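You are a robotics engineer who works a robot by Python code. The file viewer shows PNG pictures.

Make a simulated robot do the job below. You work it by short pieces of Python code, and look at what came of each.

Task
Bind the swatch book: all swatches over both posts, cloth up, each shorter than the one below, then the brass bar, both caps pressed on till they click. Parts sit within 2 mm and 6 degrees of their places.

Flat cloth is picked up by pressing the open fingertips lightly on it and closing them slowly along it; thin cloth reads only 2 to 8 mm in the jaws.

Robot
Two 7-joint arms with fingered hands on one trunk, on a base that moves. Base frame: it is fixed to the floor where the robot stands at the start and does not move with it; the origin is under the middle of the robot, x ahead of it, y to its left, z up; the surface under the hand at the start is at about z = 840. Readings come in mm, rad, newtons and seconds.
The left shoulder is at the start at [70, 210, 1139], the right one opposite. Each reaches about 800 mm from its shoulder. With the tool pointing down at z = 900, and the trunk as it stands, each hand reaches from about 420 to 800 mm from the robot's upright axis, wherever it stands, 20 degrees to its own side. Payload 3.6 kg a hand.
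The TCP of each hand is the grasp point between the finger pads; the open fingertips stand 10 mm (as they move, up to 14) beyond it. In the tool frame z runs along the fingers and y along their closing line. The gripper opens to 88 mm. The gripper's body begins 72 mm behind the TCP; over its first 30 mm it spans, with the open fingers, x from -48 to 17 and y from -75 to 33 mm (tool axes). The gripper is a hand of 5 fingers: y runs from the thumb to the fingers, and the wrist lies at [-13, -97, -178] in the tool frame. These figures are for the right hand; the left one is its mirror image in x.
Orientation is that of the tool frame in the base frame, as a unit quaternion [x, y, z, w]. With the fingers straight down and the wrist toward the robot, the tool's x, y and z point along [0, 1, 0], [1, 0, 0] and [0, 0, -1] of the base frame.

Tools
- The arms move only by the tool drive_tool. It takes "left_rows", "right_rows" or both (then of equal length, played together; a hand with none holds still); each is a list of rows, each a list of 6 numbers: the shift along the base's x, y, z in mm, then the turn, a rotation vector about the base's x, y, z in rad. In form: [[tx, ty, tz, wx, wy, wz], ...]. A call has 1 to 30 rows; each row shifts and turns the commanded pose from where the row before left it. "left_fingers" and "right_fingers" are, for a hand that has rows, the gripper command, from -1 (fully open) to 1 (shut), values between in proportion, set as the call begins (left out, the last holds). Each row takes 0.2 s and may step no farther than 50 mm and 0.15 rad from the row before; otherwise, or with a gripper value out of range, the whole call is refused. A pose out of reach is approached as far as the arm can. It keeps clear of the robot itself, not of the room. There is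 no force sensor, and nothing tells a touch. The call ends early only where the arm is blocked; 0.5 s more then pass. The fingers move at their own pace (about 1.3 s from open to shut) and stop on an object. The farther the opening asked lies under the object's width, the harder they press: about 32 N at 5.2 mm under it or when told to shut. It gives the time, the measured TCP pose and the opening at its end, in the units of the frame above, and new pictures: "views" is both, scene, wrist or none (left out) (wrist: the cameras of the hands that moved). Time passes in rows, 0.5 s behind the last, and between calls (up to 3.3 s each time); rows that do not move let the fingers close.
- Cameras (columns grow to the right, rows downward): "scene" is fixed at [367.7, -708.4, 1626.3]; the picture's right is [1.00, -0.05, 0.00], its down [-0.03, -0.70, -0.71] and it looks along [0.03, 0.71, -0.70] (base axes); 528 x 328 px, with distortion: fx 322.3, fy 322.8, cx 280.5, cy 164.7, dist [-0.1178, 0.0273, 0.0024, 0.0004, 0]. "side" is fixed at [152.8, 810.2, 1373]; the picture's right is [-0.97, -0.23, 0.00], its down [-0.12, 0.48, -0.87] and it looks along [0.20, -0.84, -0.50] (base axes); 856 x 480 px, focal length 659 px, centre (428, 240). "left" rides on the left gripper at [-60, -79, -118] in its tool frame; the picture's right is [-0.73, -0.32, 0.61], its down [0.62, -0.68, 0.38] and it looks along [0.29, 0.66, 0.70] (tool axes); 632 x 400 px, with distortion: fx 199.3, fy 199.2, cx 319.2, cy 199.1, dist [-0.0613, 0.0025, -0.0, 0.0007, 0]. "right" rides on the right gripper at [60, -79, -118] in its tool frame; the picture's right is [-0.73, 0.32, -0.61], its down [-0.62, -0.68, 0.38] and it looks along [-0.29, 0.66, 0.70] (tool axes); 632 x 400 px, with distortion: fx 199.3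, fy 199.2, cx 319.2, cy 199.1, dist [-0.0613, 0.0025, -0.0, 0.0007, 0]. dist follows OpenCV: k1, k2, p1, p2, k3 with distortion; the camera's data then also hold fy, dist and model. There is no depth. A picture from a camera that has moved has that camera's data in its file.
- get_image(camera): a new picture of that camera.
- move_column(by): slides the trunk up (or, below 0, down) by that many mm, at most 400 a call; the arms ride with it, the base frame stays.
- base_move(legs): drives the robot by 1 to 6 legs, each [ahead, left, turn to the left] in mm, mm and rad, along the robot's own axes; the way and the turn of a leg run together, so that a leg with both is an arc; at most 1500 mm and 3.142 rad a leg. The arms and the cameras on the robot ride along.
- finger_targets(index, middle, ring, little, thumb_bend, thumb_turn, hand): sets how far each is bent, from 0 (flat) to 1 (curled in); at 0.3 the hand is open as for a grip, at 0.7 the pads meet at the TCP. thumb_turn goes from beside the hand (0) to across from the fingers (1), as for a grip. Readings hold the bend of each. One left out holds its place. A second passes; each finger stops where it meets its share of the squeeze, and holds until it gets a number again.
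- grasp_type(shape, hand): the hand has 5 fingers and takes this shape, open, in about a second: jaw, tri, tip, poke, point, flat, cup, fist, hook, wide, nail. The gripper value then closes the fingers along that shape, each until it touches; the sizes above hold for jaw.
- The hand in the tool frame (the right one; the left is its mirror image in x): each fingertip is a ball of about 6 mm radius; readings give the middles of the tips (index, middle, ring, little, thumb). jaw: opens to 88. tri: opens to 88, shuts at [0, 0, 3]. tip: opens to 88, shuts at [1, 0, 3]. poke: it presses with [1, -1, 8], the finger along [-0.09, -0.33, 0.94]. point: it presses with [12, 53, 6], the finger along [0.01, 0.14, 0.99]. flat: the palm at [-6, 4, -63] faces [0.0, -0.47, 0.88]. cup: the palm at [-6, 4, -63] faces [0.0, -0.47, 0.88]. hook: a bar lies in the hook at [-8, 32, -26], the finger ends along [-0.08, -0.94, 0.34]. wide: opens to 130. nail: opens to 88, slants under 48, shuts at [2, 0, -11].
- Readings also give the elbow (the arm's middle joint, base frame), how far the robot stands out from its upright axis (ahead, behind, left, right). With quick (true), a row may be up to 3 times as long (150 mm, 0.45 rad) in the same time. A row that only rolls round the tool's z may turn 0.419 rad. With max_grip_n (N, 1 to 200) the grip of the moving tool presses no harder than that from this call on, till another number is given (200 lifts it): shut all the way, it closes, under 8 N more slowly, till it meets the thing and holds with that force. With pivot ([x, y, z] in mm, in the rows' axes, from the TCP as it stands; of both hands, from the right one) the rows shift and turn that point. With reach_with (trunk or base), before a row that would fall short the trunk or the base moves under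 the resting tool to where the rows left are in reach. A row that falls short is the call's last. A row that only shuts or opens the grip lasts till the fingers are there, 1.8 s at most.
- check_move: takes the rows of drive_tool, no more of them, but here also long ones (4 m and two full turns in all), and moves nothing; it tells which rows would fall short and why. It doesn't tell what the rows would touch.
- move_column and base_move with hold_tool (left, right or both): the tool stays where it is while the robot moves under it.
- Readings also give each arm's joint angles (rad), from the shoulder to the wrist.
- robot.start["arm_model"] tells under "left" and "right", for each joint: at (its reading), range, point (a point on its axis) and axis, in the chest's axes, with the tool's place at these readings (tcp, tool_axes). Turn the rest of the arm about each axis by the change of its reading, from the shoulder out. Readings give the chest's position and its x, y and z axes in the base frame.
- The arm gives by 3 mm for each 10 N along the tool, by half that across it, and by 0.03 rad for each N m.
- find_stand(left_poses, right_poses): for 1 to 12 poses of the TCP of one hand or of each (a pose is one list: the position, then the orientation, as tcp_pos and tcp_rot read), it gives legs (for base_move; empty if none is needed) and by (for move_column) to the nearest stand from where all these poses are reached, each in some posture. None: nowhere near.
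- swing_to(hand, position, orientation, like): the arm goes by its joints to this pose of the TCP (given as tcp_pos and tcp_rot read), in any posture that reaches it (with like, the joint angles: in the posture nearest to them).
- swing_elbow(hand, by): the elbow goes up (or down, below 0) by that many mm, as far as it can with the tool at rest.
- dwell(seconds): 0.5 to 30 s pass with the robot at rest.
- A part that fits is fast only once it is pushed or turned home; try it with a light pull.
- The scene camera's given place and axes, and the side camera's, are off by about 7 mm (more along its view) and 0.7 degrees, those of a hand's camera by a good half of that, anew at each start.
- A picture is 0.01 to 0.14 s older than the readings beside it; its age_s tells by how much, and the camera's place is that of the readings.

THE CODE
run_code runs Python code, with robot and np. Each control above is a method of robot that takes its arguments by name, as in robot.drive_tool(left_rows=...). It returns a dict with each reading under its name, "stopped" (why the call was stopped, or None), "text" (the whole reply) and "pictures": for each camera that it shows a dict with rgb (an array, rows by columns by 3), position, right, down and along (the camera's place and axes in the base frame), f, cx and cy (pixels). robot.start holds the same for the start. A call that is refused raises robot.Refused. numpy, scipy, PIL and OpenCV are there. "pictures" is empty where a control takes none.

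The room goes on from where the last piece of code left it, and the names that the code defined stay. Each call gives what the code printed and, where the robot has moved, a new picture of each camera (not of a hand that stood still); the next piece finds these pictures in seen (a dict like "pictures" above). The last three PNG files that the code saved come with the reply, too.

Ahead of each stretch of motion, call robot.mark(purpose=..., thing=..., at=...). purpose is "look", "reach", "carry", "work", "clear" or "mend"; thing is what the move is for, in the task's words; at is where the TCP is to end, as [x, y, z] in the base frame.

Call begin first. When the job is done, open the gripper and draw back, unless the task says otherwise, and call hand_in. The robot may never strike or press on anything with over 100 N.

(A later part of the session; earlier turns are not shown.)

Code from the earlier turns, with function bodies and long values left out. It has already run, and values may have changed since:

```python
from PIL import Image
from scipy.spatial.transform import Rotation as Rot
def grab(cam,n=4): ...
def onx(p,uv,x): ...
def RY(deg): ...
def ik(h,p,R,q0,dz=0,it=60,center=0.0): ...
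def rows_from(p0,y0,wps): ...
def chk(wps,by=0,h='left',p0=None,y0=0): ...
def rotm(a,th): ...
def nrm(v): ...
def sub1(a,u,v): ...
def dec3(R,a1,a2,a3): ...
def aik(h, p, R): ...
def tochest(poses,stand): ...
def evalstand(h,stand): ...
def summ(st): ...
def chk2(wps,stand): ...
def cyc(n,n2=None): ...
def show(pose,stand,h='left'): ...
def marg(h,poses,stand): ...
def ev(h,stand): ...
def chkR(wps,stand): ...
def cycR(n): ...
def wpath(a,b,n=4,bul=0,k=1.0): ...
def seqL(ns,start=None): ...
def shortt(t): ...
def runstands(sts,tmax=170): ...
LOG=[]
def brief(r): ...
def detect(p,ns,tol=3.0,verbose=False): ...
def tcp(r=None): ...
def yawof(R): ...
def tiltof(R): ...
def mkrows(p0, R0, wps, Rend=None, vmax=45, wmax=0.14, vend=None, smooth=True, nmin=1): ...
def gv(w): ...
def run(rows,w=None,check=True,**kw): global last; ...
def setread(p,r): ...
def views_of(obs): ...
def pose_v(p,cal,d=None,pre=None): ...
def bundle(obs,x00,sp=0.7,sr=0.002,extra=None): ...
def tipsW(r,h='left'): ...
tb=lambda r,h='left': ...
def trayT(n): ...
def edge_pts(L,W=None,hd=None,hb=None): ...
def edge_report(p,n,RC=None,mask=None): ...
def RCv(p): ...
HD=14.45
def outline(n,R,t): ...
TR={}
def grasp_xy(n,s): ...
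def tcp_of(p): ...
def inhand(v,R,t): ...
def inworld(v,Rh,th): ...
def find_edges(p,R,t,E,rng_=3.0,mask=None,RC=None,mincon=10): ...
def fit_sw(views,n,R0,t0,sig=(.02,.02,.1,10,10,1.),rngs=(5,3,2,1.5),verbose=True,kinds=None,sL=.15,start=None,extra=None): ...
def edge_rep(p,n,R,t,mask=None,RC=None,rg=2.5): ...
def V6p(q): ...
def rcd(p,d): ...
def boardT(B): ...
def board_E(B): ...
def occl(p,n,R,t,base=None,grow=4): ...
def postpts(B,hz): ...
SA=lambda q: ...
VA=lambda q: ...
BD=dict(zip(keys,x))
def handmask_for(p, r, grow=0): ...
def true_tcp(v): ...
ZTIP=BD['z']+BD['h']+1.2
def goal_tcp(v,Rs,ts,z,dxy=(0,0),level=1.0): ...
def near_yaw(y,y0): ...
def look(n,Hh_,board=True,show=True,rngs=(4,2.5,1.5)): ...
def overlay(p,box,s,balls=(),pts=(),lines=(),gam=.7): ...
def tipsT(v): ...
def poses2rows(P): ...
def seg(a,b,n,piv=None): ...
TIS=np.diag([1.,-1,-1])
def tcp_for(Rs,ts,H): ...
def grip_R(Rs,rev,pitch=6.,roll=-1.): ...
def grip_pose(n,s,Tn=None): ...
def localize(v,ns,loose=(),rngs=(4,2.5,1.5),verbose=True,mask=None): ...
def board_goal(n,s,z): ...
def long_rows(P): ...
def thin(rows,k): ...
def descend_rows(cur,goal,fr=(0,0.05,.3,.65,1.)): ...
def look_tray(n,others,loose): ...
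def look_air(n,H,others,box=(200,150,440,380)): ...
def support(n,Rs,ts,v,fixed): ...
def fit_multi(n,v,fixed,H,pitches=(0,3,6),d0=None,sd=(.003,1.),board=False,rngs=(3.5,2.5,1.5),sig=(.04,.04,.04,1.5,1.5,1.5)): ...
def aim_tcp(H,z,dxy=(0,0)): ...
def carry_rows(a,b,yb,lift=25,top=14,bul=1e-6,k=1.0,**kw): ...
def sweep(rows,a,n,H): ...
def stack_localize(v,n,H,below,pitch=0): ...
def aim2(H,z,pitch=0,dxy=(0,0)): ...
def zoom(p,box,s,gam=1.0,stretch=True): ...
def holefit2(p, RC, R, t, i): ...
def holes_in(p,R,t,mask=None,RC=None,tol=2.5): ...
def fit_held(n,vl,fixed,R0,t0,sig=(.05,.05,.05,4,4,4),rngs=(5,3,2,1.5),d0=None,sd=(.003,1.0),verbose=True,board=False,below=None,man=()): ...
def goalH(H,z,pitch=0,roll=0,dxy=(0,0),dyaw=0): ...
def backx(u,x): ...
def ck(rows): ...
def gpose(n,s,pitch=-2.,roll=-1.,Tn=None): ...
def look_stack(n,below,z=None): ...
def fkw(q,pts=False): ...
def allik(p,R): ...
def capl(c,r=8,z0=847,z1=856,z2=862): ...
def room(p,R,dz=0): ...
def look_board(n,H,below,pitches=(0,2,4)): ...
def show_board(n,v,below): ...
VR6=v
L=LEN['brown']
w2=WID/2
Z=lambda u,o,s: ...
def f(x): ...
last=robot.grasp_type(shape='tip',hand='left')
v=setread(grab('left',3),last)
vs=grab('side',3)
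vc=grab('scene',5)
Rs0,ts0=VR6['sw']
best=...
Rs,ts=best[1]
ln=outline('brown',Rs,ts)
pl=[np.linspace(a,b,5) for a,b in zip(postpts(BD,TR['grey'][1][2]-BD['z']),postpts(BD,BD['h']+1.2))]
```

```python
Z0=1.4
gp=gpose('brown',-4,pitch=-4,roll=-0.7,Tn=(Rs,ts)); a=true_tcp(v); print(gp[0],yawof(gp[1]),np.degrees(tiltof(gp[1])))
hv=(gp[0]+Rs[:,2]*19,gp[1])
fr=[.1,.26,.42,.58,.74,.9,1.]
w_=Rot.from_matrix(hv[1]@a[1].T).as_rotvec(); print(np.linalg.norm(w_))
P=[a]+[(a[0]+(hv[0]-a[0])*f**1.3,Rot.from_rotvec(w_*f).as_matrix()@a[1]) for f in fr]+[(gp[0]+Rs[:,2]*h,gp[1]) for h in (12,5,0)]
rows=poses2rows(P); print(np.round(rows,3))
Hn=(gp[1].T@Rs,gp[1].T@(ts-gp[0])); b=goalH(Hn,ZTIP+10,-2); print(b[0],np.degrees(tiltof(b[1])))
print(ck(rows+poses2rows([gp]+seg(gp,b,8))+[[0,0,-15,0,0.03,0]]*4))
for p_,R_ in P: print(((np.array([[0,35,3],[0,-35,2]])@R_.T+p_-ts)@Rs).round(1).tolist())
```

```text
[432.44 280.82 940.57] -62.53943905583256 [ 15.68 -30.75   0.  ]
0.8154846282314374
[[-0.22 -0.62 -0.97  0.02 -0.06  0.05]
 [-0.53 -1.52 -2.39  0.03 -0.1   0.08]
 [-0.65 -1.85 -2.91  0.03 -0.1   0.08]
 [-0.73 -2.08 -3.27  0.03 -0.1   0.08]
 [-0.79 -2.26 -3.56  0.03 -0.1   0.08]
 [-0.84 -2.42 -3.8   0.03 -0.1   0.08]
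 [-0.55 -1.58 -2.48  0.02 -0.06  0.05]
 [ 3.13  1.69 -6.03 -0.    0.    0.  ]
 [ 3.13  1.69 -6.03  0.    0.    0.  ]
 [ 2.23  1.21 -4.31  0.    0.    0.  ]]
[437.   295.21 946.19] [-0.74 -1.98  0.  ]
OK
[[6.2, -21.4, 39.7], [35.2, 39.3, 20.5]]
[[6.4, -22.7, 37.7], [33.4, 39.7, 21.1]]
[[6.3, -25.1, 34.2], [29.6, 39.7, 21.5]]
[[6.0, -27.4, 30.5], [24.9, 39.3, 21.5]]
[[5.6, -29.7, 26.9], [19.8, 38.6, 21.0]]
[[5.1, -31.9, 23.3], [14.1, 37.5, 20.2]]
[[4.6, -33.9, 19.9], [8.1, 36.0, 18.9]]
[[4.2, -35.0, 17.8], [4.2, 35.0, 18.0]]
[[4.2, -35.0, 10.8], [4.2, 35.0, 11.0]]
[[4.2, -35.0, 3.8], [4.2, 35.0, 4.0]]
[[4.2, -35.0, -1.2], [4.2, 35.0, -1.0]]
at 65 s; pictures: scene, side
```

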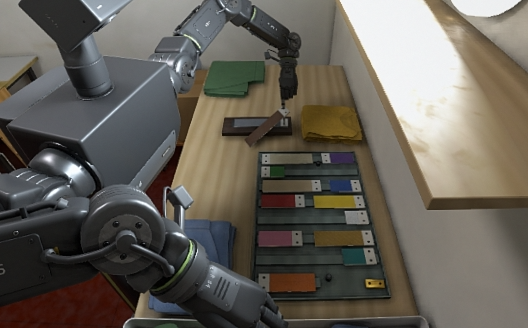

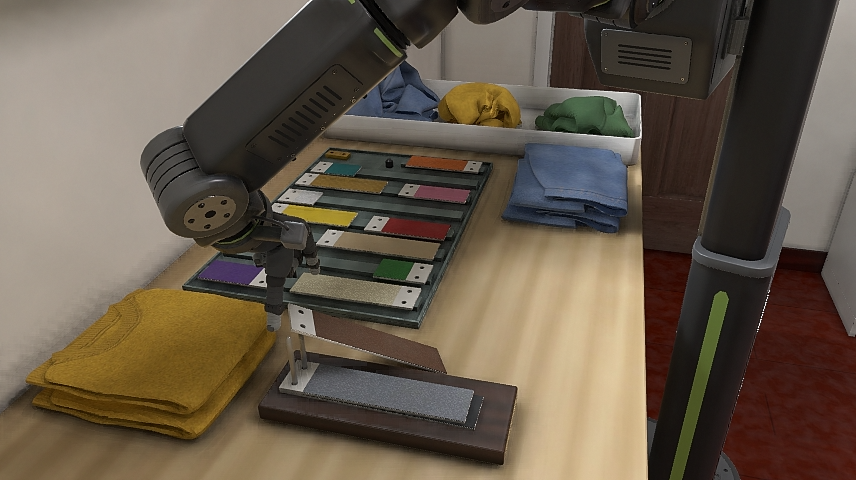

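```python
robot.mark(purpose='mend',thing='brown swatch',at=[float(x) for x in gp[0]])
run(rows[:8],w=58)
def look_lean(n,sw,below,box=(200,110,600,340),fix=False):
    v=setread(grab('left',3),last); vs=grab('side',3); vc=grab('scene',4); v['vs']=vs; v['vc']=vc
    d0=np.r_[0,0,0,(np.array(last['left_tcp_pos'])-tcp_of(v)[0])*.5]
    Rs,ts=fit_held(n,v,[vs,vc],*sw,sig=(.01,.01,.01,1,1,1),rngs=(7,5,3,2,1.5),d0=d0,sd=(.003,2.5),board=True,below=below); v['sw']=(Rs,ts)
    p,R=true_tcp(v); v['H']=(R.T@Rs,R.T@(ts-p))
    print('tcp in card',(p-ts)@Rs,'tips',((tipsT(v)-ts)@Rs)[[0,4]].round(1).tolist(),'in hand',Rot.from_matrix(TIS.T@v['H'][0]).as_rotvec(degrees=True).round(1),np.array(last['left_fingertips'])[[0,4]].tolist())
    ln=outline(n,Rs,ts); pl=[np.linspace(a,b,5) for a,b in zip(postpts(BD,TR[below][1][2]-BD['z']),postpts(BD,BD['h']+1.2))]
    Image.fromarray(overlay(v,box,4,[(X,5.5) for X in tipsT(v)[[0,4]]],lines=ln+pl+outline(below,*TR[below]))).save('a.png')
    return v
v=look_lean('brown',(Rs,ts),'grey',box=(240,20,632,340)); VR8=v
```

```text
t 67.3 None [428.1 280.1 949.9] yaw -62.51 tilt [ 15.78 -30.74] w 61.8 q [ 0.94  2.11 -1.85  1.89  0.41  0.36  0.09] el [ 114.  294. 1328.] chest 1253.6
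brown t [430.62 278.23 936.23] yaw 27.09 head up 30.21 roll 0.83 d [-0.03 -0.   -0.17] [-0.04 -2.07 -0.55] sd [0.16 0.13 0.16 0.23 0.22 0.16] n [(175, 2), (132, 1), (97, 0)] static [56, 76] hole res [ 0.3 -0.7  0.6  0.1  0.1  0.4]
tcp in card [ 4.72  0.63 13.92] tips [[4.8, -34.4, 10.8], [5.2, 35.7, 10.1]] in hand [ 1.1  4.4 -0.1] [[-0.3, 35.0, 3.8], [0.3, -35.1, 3.2]]
at 67 s; pictures: scene, left, side, a.png
```

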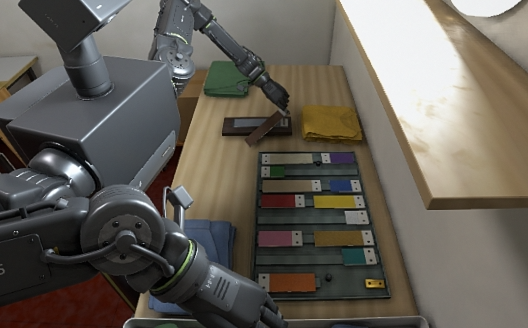

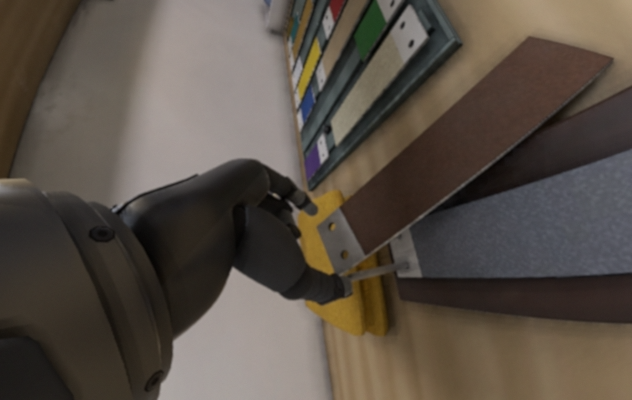

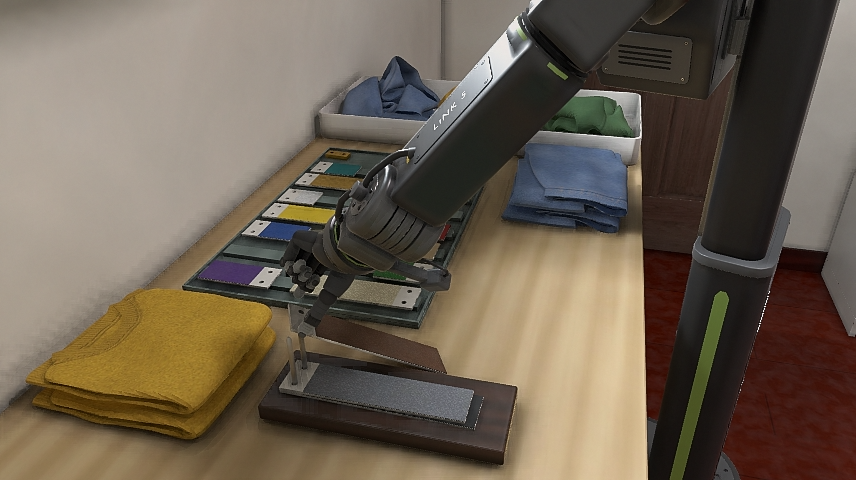

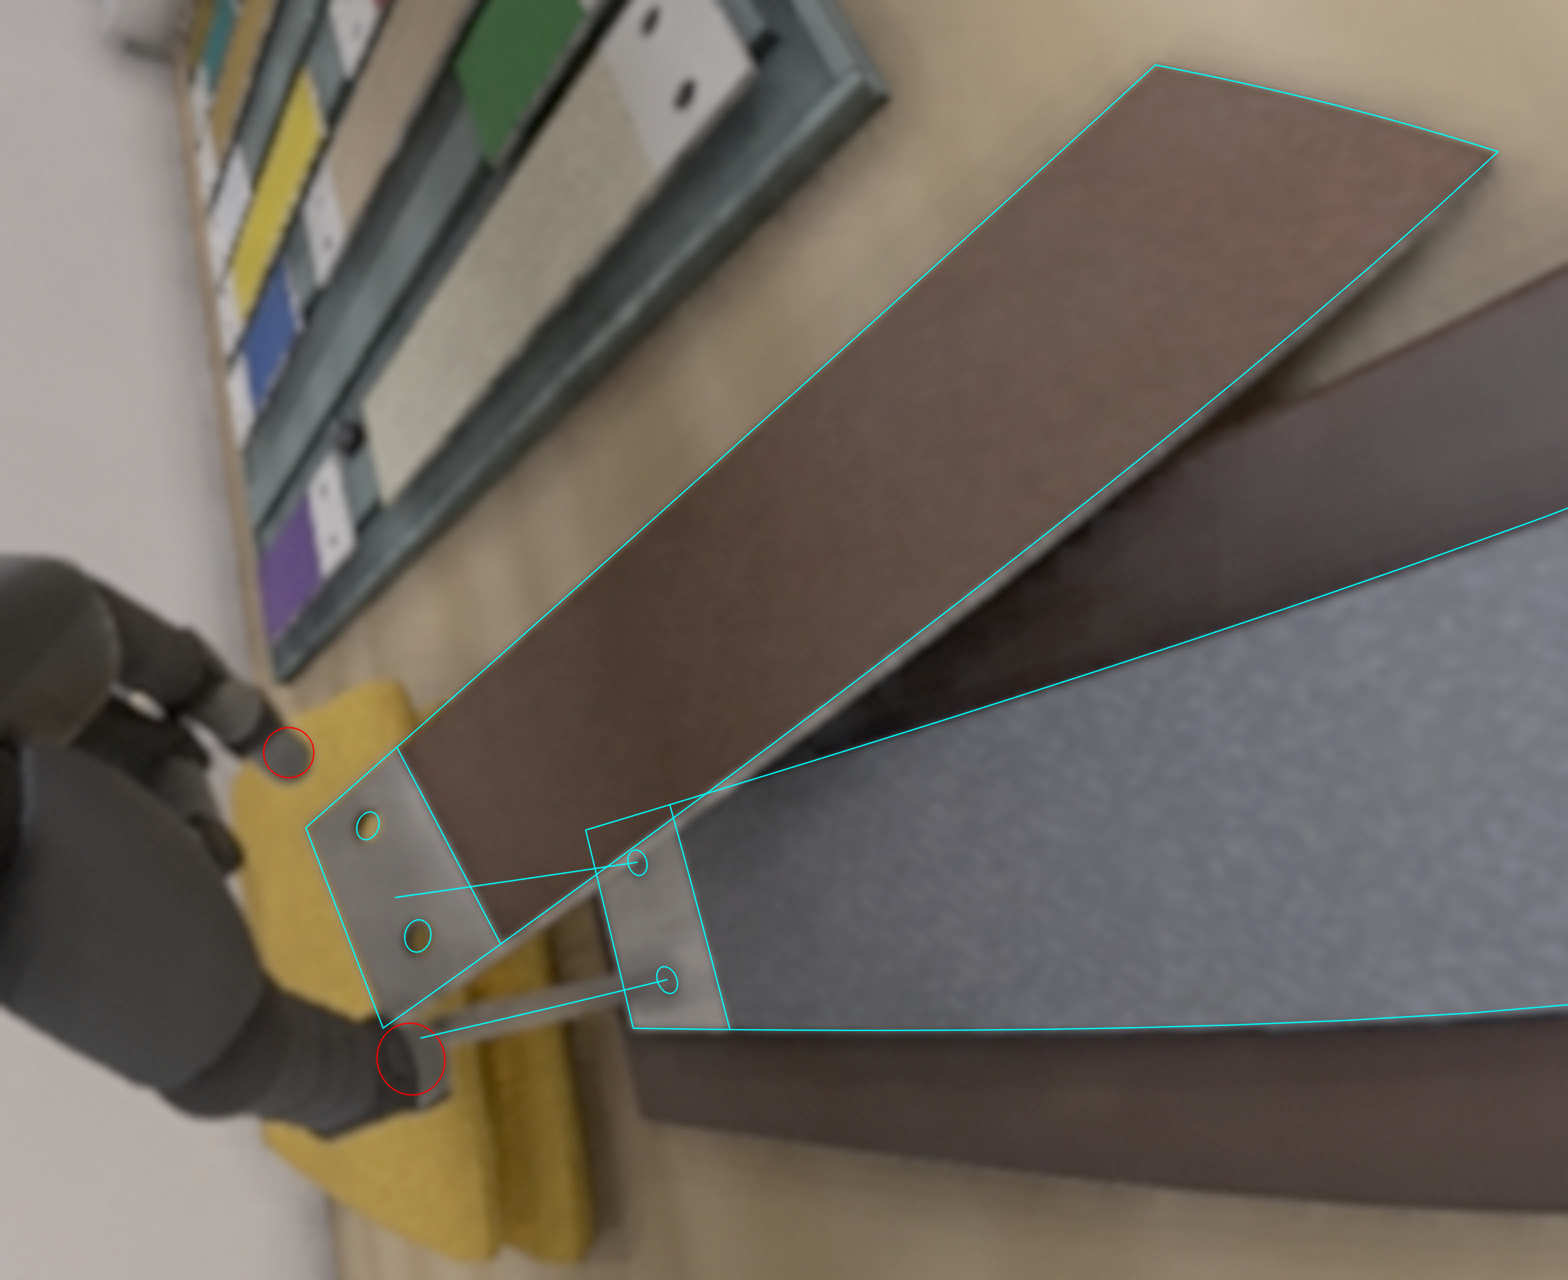

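```python
Z0=1.15; Rs,ts=v['sw']
gp=gpose('brown',-4,pitch=-4.4,roll=-0.6,Tn=(Rs,ts)); a=true_tcp(v)
P=[a]+[(gp[0]+Rs[:,2]*h,gp[1]) for h in (9,4,0)]
rows=poses2rows(P); print(np.round(rows,3)); run(rows)
v=look_lean('brown',(Rs,ts),'grey',box=(240,20,632,340)); VR9=v
```

```text
[[ 1.39  0.08 -3.63  0.01  0.    0.  ]
 [ 2.2   1.22 -4.32  0.    0.    0.  ]
 [ 1.76  0.98 -3.46  0.    0.    0.  ]]
t 68.2 None [433.2 280.5 939.6] yaw -62.74 tilt [ 15.95 -30.73] w 61.8 q [ 0.97  2.08 -1.89  1.86  0.41  0.35  0.07] el [ 120.  294. 1316.] chest 1254.2
brown t [430.67 278.21 936.2 ] yaw 27.07 head up 30.20 roll 0.92 d [-0.02  0.04 -0.14] [ 0.5  -2.01  1.13] sd [0.16 0.13 0.16 0.23 0.22 0.15] n [(166, 2), (125, 1), (90, 0)] static [51, 81] hole res [ 0.4 -0.2  0.6 -0.1  0.   0.3]
tcp in card [ 3.7  -0.21  1.84] tips [[3.6, -35.3, -1.5], [4.3, 34.8, -1.8]] in hand [0.7 4.6 0.1] [[-0.3, 35.0, 3.8], [0.3, -35.1, 3.2]]
code43:5: RuntimeWarning: invalid value encountered in cast
  R,C=rcd(p,p['d']) if p['name']=='left' and 'd' in p else campose(p); T=lambda X:np.round(((projRC(p,R,C,X)-[x0,y0]+.5)*s-.5)*16).astype(np.int32)
at 68 s; pictures: scene, left, side, a.png
```

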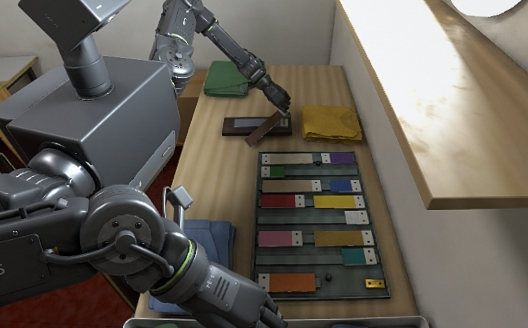

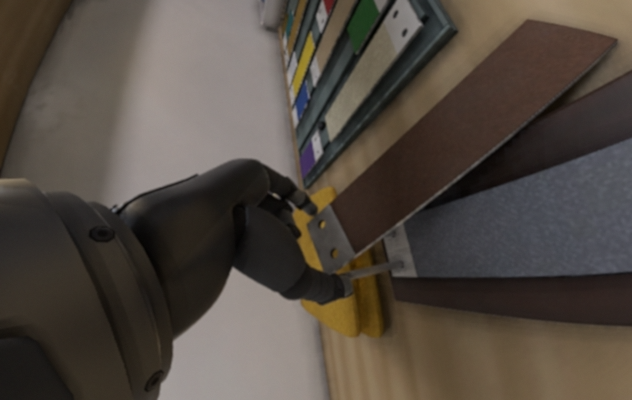

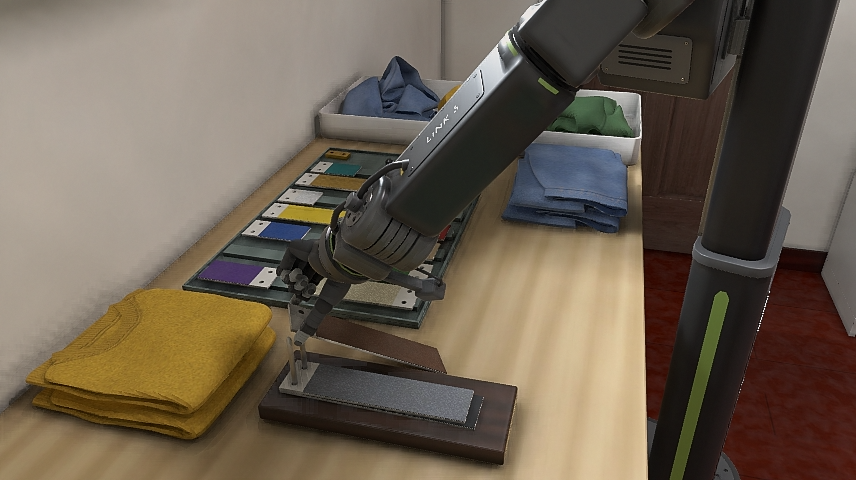

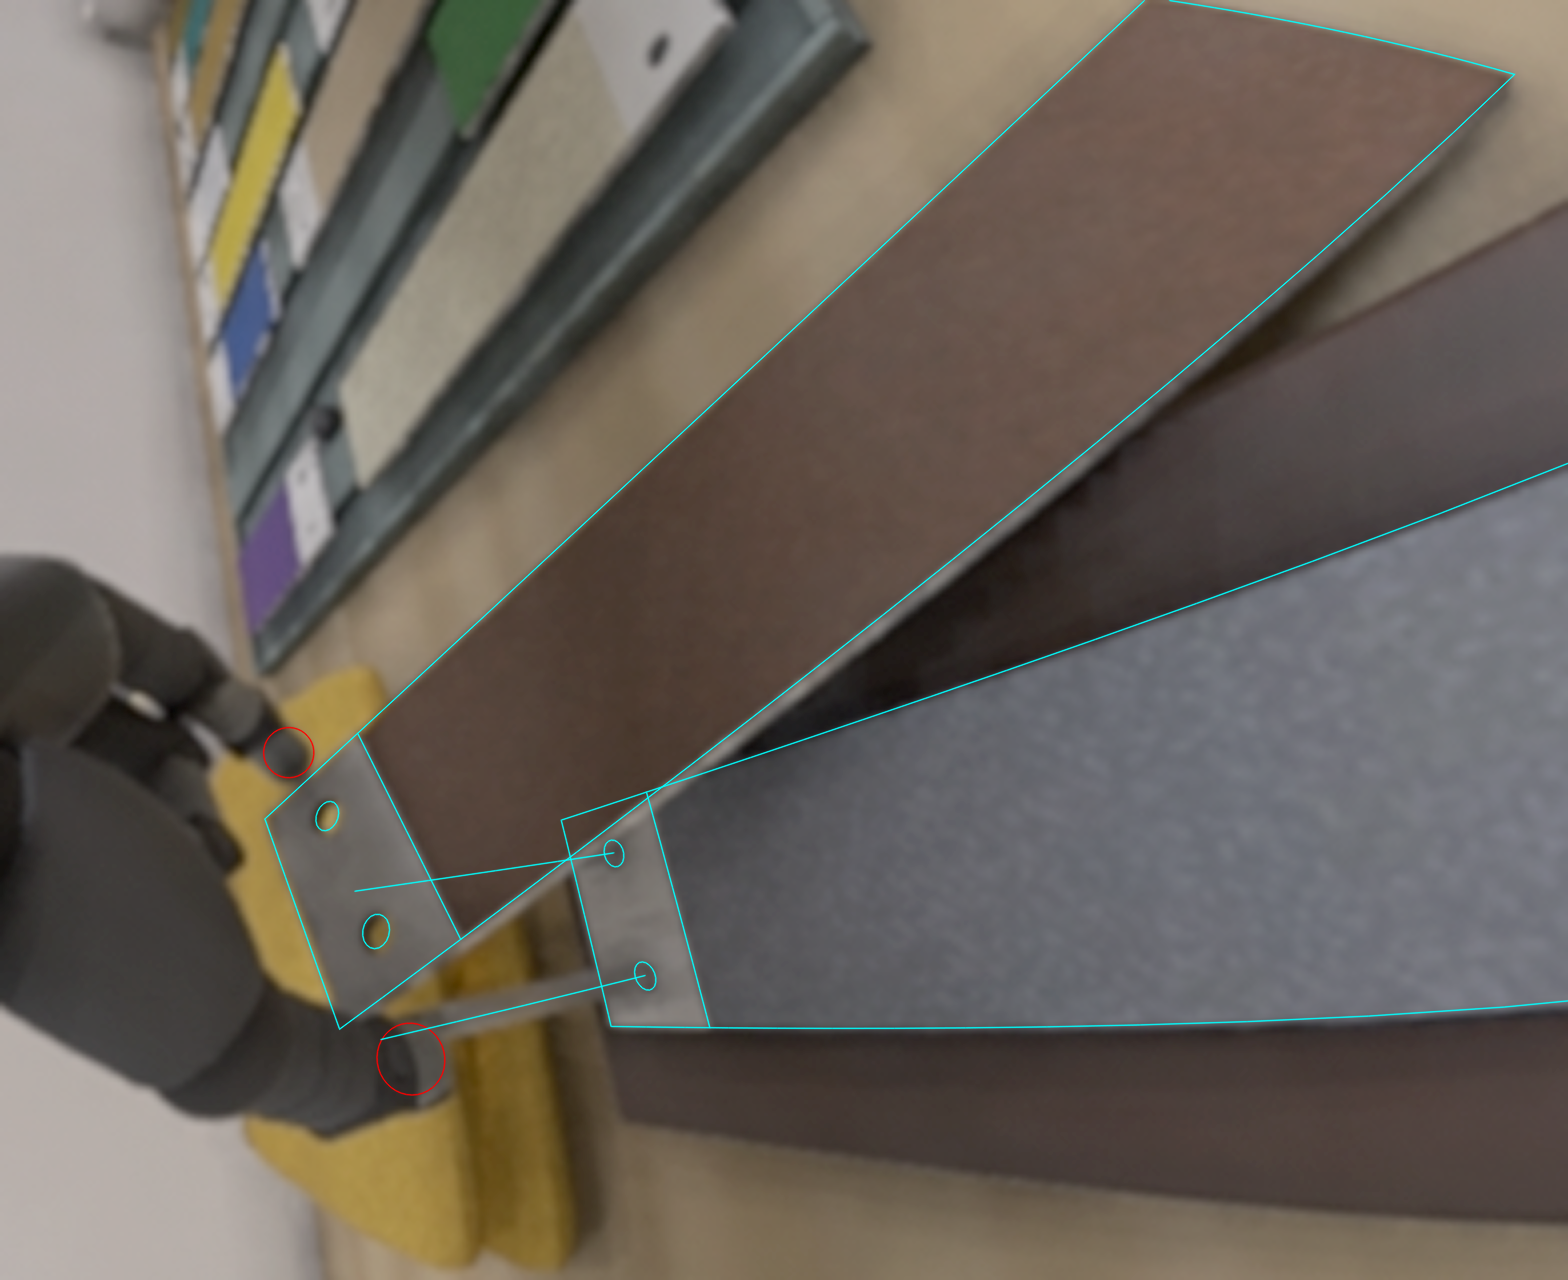

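```python
run([[0,0,0,0,0,0]],w=38,max_grip_n=18,check=False)
v=look_lean('brown',v['sw'],'grey',box=(240,10,632,340)); VR10=v; print(last['left_bend'])
```

```text
t 69.6 None [433.1 280.4 939.6] yaw -62.74 tilt [ 15.95 -30.73] w 39.6 q [ 0.97  2.08 -1.89  1.86  0.41  0.35  0.07] el [ 120.  294. 1316.] chest 1254.2
brown t [430.89 277.16 936.51] yaw 27.16 head up 30.25 roll 0.78 d [-0.1   0.08 -0.16] [ 0.64 -1.81  0.91] sd [0.16 0.15 0.15 0.31 0.23 0.18] n [(168, 2), (127, 0), (94, 0)] static [55, 83] hole res [ 0.3 -0.2  0.6 -0. ]
tcp in card [3.75 0.81 1.26] tips [[3.5, -27.1, -1.5], [4.0, 27.8, -1.1]] in hand [0.6 4.4 0.2] [[-0.4, 27.9, 3.0], [0.0, -27.0, 2.1]]
[0.5, 0.98, 0.99, 1.0, 0.55, 1.0]
at 70 s; pictures: scene, left, side, a.png
```

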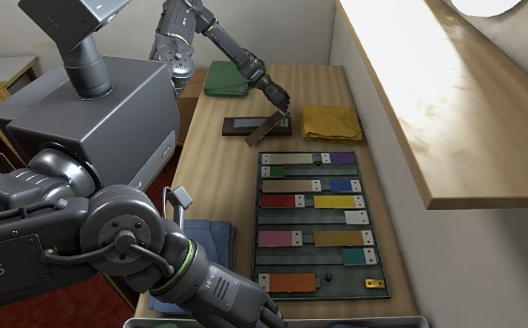

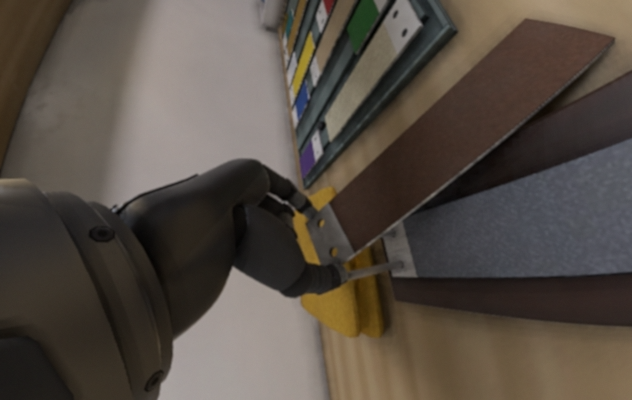

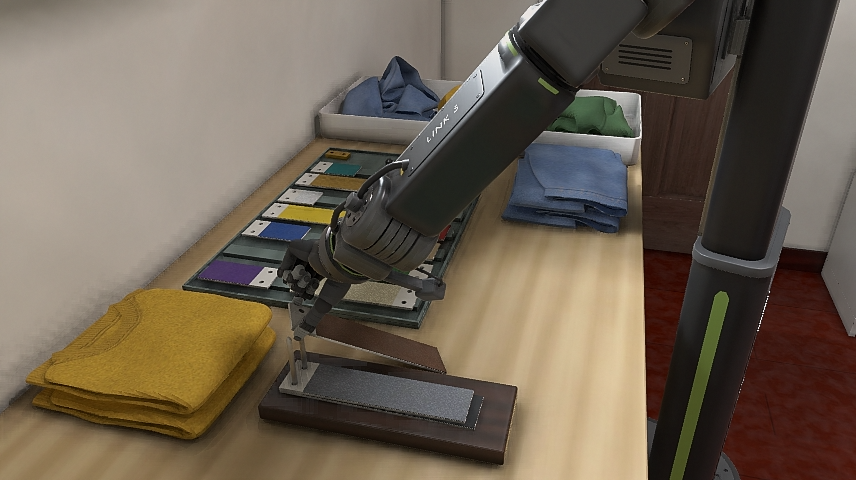

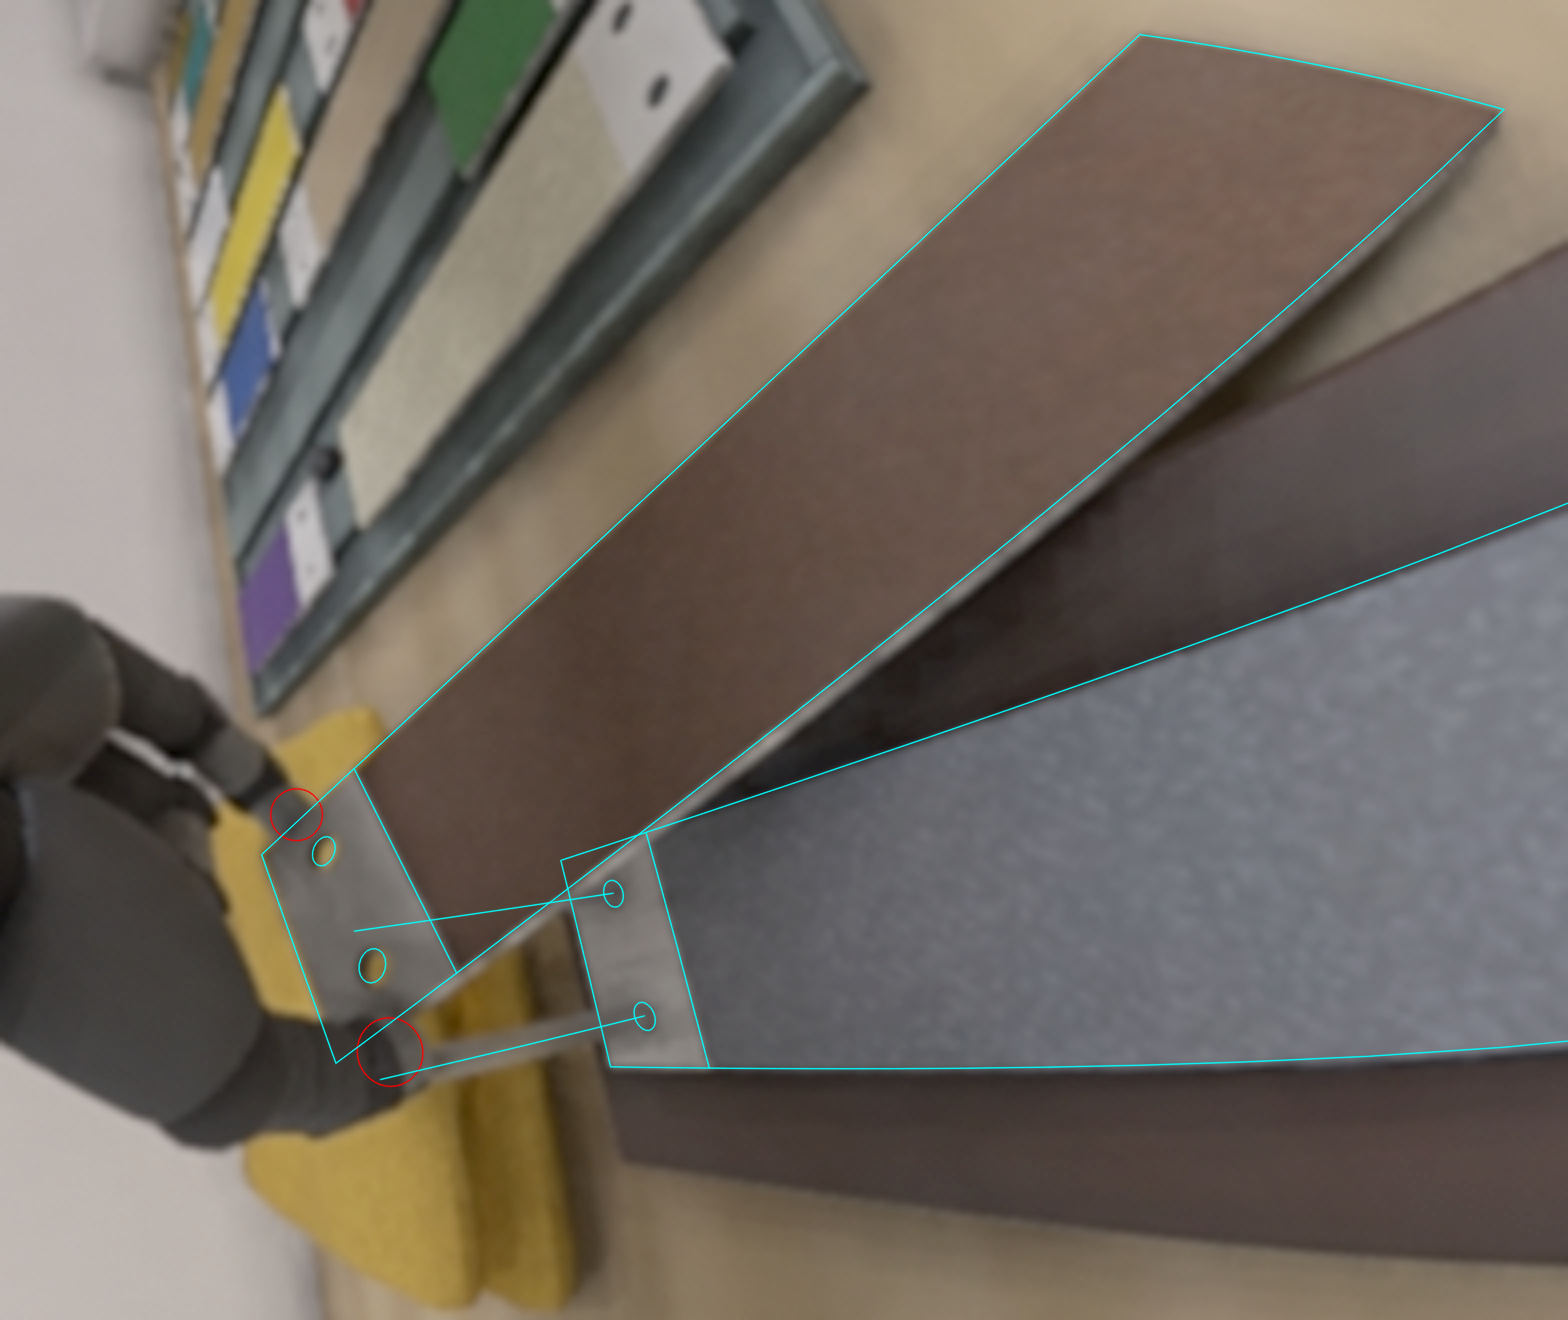

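```python
H=v['H']; Rs,ts=v['sw']; a=true_tcp(v)
R1=Rot.from_euler('ZYX',[24,-4,0],degrees=True).as_matrix()
b=tcp_for(R1,np.array([431,280,950.]),H)
w_=Rot.from_matrix(b[1]@a[1].T).as_rotvec(); print(np.linalg.norm(w_))
P=[a]+[(a[0]+(b[0]-a[0])*g,Rot.from_rotvec(w_*f).as_matrix()@a[1]) for f,g in zip((.06,.25,.52,.8,1),(.3,.65,.9,1,1))]
rows=poses2rows(P); print(np.round(rows,3)); run(rows)
v=look_board('brown',H,'grey',pitches=(0,3,6,10,15,20)); VR11=v; print(np.array(last['left_fingertips'])[[0,4]])
```

```text
0.4621496173595923
[[ 0.35  0.95  3.6  -0.01  0.02 -0.  ]
 [ 0.41  1.11  4.21 -0.04  0.08 -0.01]
 [ 0.29  0.79  3.   -0.06  0.11 -0.02]
 [ 0.12  0.32  1.2  -0.06  0.11 -0.02]
 [ 0.    0.    0.   -0.04  0.08 -0.01]]
t 71.2 None [433.7 285.4 951.4] yaw -65.69 tilt [ 3.17 -7.65] w 41.0 q [ 0.27  1.98 -1.32  1.57  0.13  0.78  0.78] el [ 210.  279. 1348.] chest 1254.2
brown score 283 (start 20) t [431.03 281.19 947.61] yaw 22.27 head up 26.38 roll 0.92 d [-0.13  0.01  0.05] [ 0.71 -1.    1.07]
   tcp in swatch frame [5.24 0.9  1.19] pitch in hand -18.13 tips [[3.1, -27.5, -2.1], [26.6, 3.7, 45.6], [42.3, 6.6, 46.9], [52.8, 8.0, 47.4], [4.4, 27.5, -1.8]]
   off aim [ -1.26 -13.83] height of underside over tips 9.7 yaw err 23.51
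[[ -1.7  28.3   4.2]
 [  0.8 -26.6   2.7]]
at 71 s; pictures: scene, left, side, a.png
```

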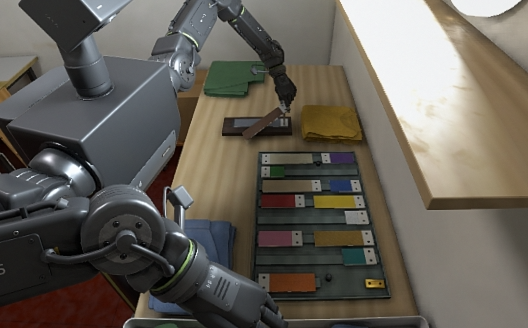

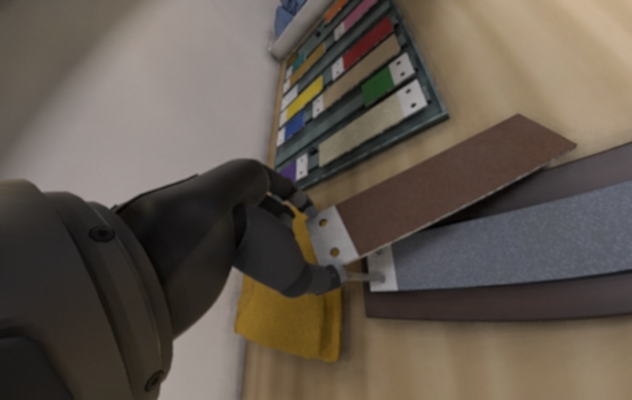

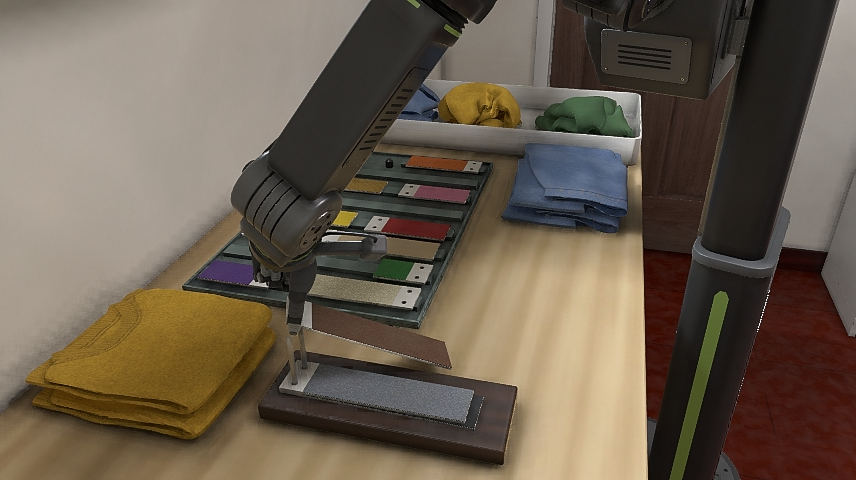

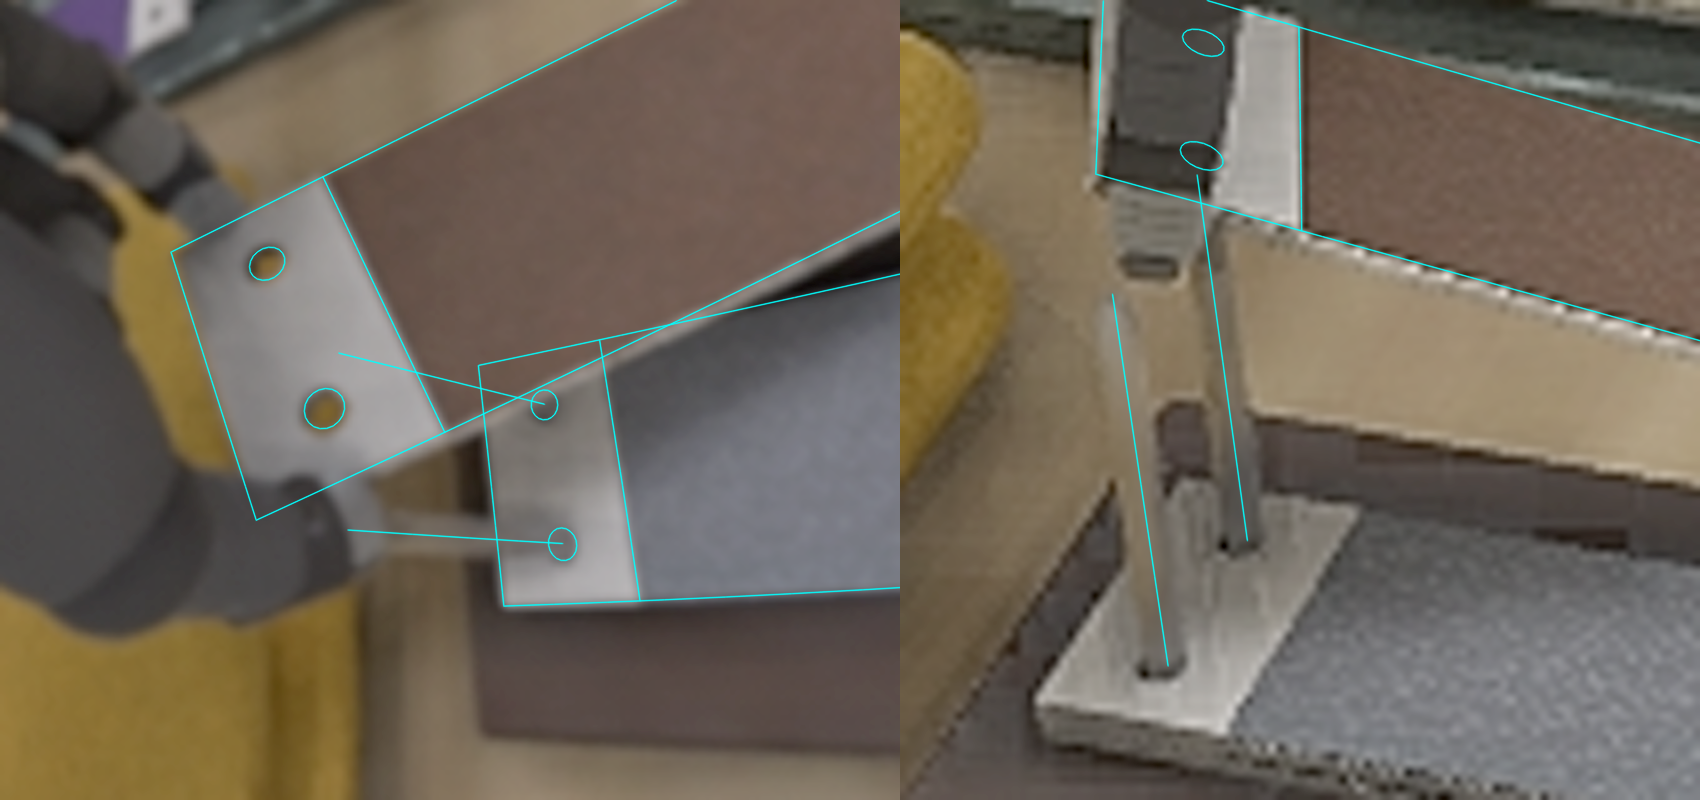

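```python
v2=look_board('brown',VR11['H'],'grey',pitches=(0,3,6)); print(v2['read'].get('t'),VR11['read'].get('t'))
Rs,ts=v2['sw']; print('corners',(np.array([[HD,w2,-3],[HD,-w2,-3],[HD-L,w2,-3],[HD-L,-w2,-3]])@Rs.T+ts).round(1))
print('post tips in card',((postpts(BD,BD['h']+1.2)-ts)@Rs).round(1))
Image.fromarray(np.hstack([zoom(v2,(270,180,370,310),8,.6),zoom(v2['vs'],(262,250,362,380),8,.6)])).save('b.png')
```

```text
brown score 283 (start 0) t [430.99 281.21 947.66] yaw 22.28 head up 26.40 roll 0.92 d [-0.13  0.01  0.06] [ 0.69 -0.99  1.09]
   tcp in swatch frame [5.24 0.88 1.16] pitch in hand -18.14 tips [[3.1, -27.5, -2.1], [26.6, 3.7, 45.6], [42.3, 6.5, 46.8], [52.8, 8.0, 47.4], [4.4, 27.4, -1.8]]
   off aim [ -1.3  -13.81] height of underside over tips 9.7 yaw err 23.52
None None
corners [[434.8 309.  951.8]
 [453.5 264.4 951. ]
 [270.3 241.6 863.5]
 [289.  196.9 862.8]]
post tips in card [[  5.9  24.3 -17.6]
 [ -3.7  -0.3 -12.4]]
at 71 s; pictures: a.png, b.png
```

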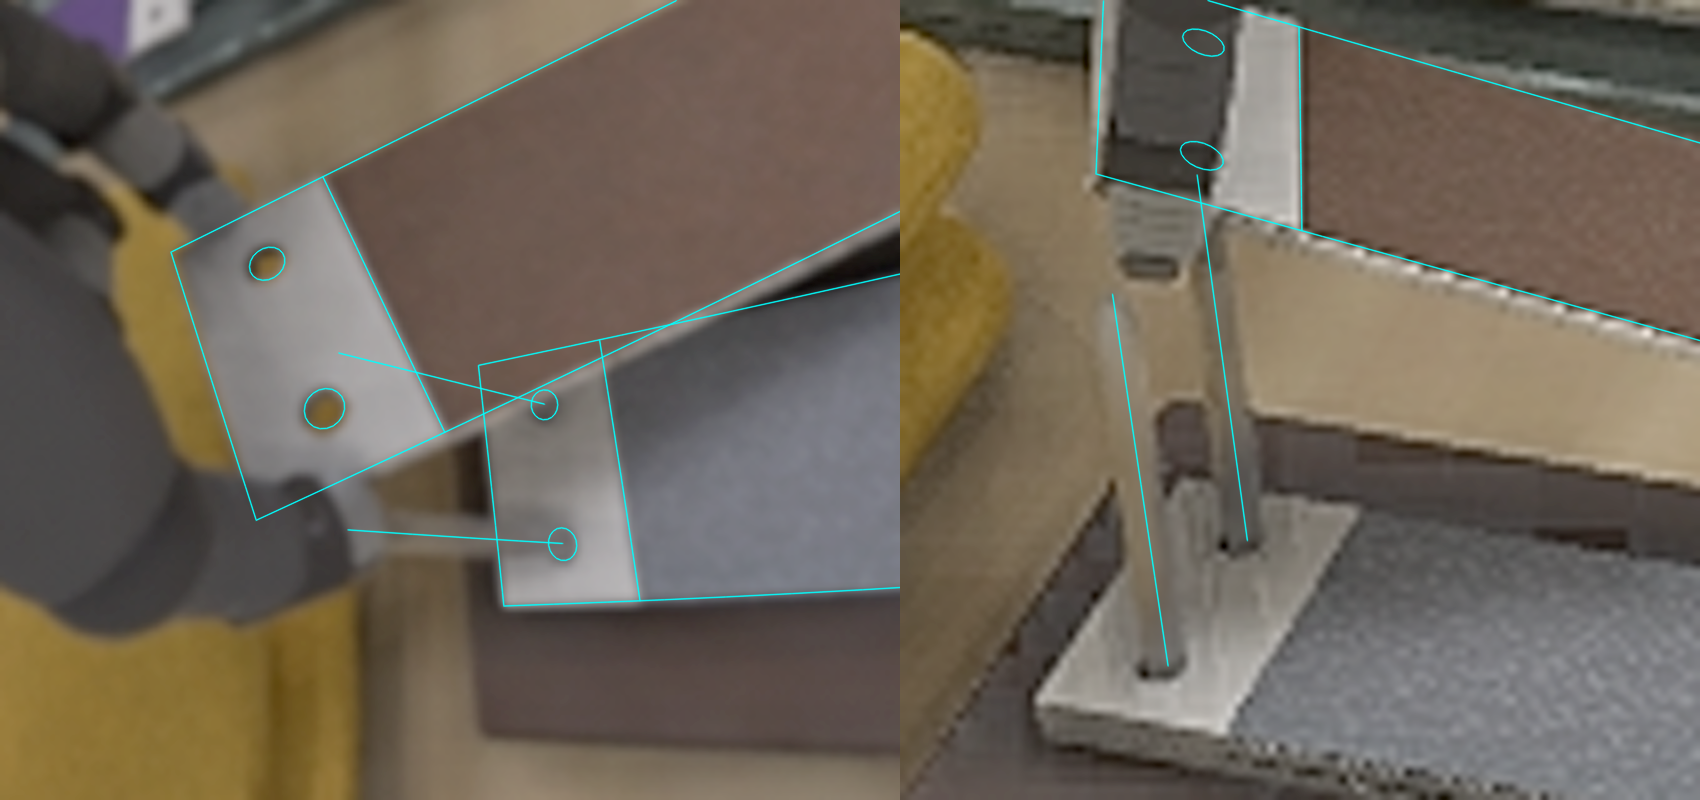

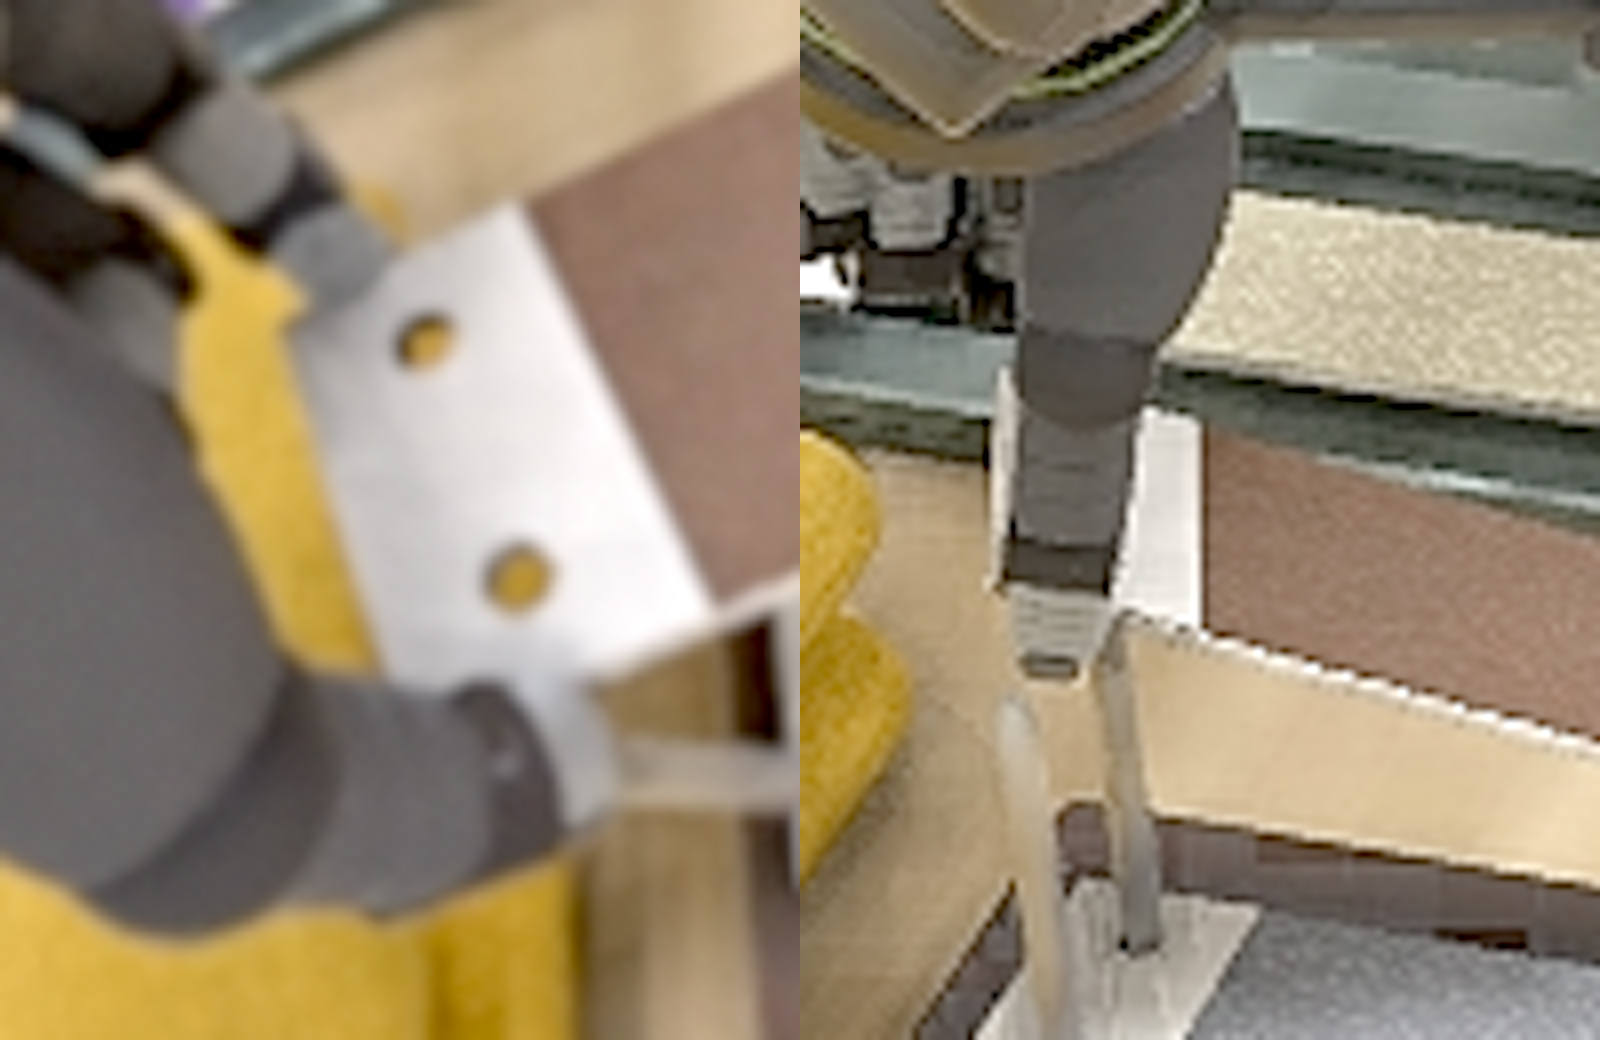

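```python
v=v2; VR11=v2; H=v['H']; Rs,ts=v['sw']; a=true_tcp(v)
R1=Rot.from_euler('ZYX',[21,-11,0.5],degrees=True).as_matrix()
b=tcp_for(R1,np.array([431,281.5,949.]),H); print(np.degrees(tiltof(b[1])))
w_=Rot.from_matrix(b[1]@a[1].T).as_rotvec()
P=[a]+[(a[0]+(b[0]-a[0])*f,Rot.from_rotvec(w_*f).as_matrix()@a[1]) for f in (0,0,.15,.45,.8,1)]
rows=poses2rows(P); run(rows,w=33,max_grip_n=27)
v=look_board('brown',H,'grey',pitches=(0,3,6,10,15)); VR12=v; print(np.array(last['left_fingertips'])[[0,4]],last['left_bend'])
```

```text
[-2.91  6.51  0.  ]
t 73.0 None [434.9 284.  950.9] yaw -67.25 tilt [-2.97  6.07] w 37.6 q [ 0.06  1.87 -1.07  1.33 -0.07  1.07  1.1 ] el [ 238.  278. 1320.] chest 1254.2
brown score 279 (start 3) t [430.59 280.24 949.5 ] yaw 21.97 head up 18.40 roll 0.34 d [-0.07 -0.15 -0.33] [-0.52 -1.3   0.68]
   tcp in swatch frame [6.17 1.49 1.19] pitch in hand -25.11 tips [[3.6, -26.7, -1.4], [32.8, 4.0, 42.7], [48.6, 6.5, 42.0], [59.2, 7.7, 41.2], [5.1, 27.6, -1.4]]
   off aim [ -1.88 -14.88] height of underside over tips 11.6 yaw err 23.20
[[ -1.3  28.1   3.8]
 [  0.2 -26.1   2.5]] [0.5, 1.0, 1.0, 1.0, 0.55, 1.0]
at 73 s; pictures: scene, left, side, a.png
```

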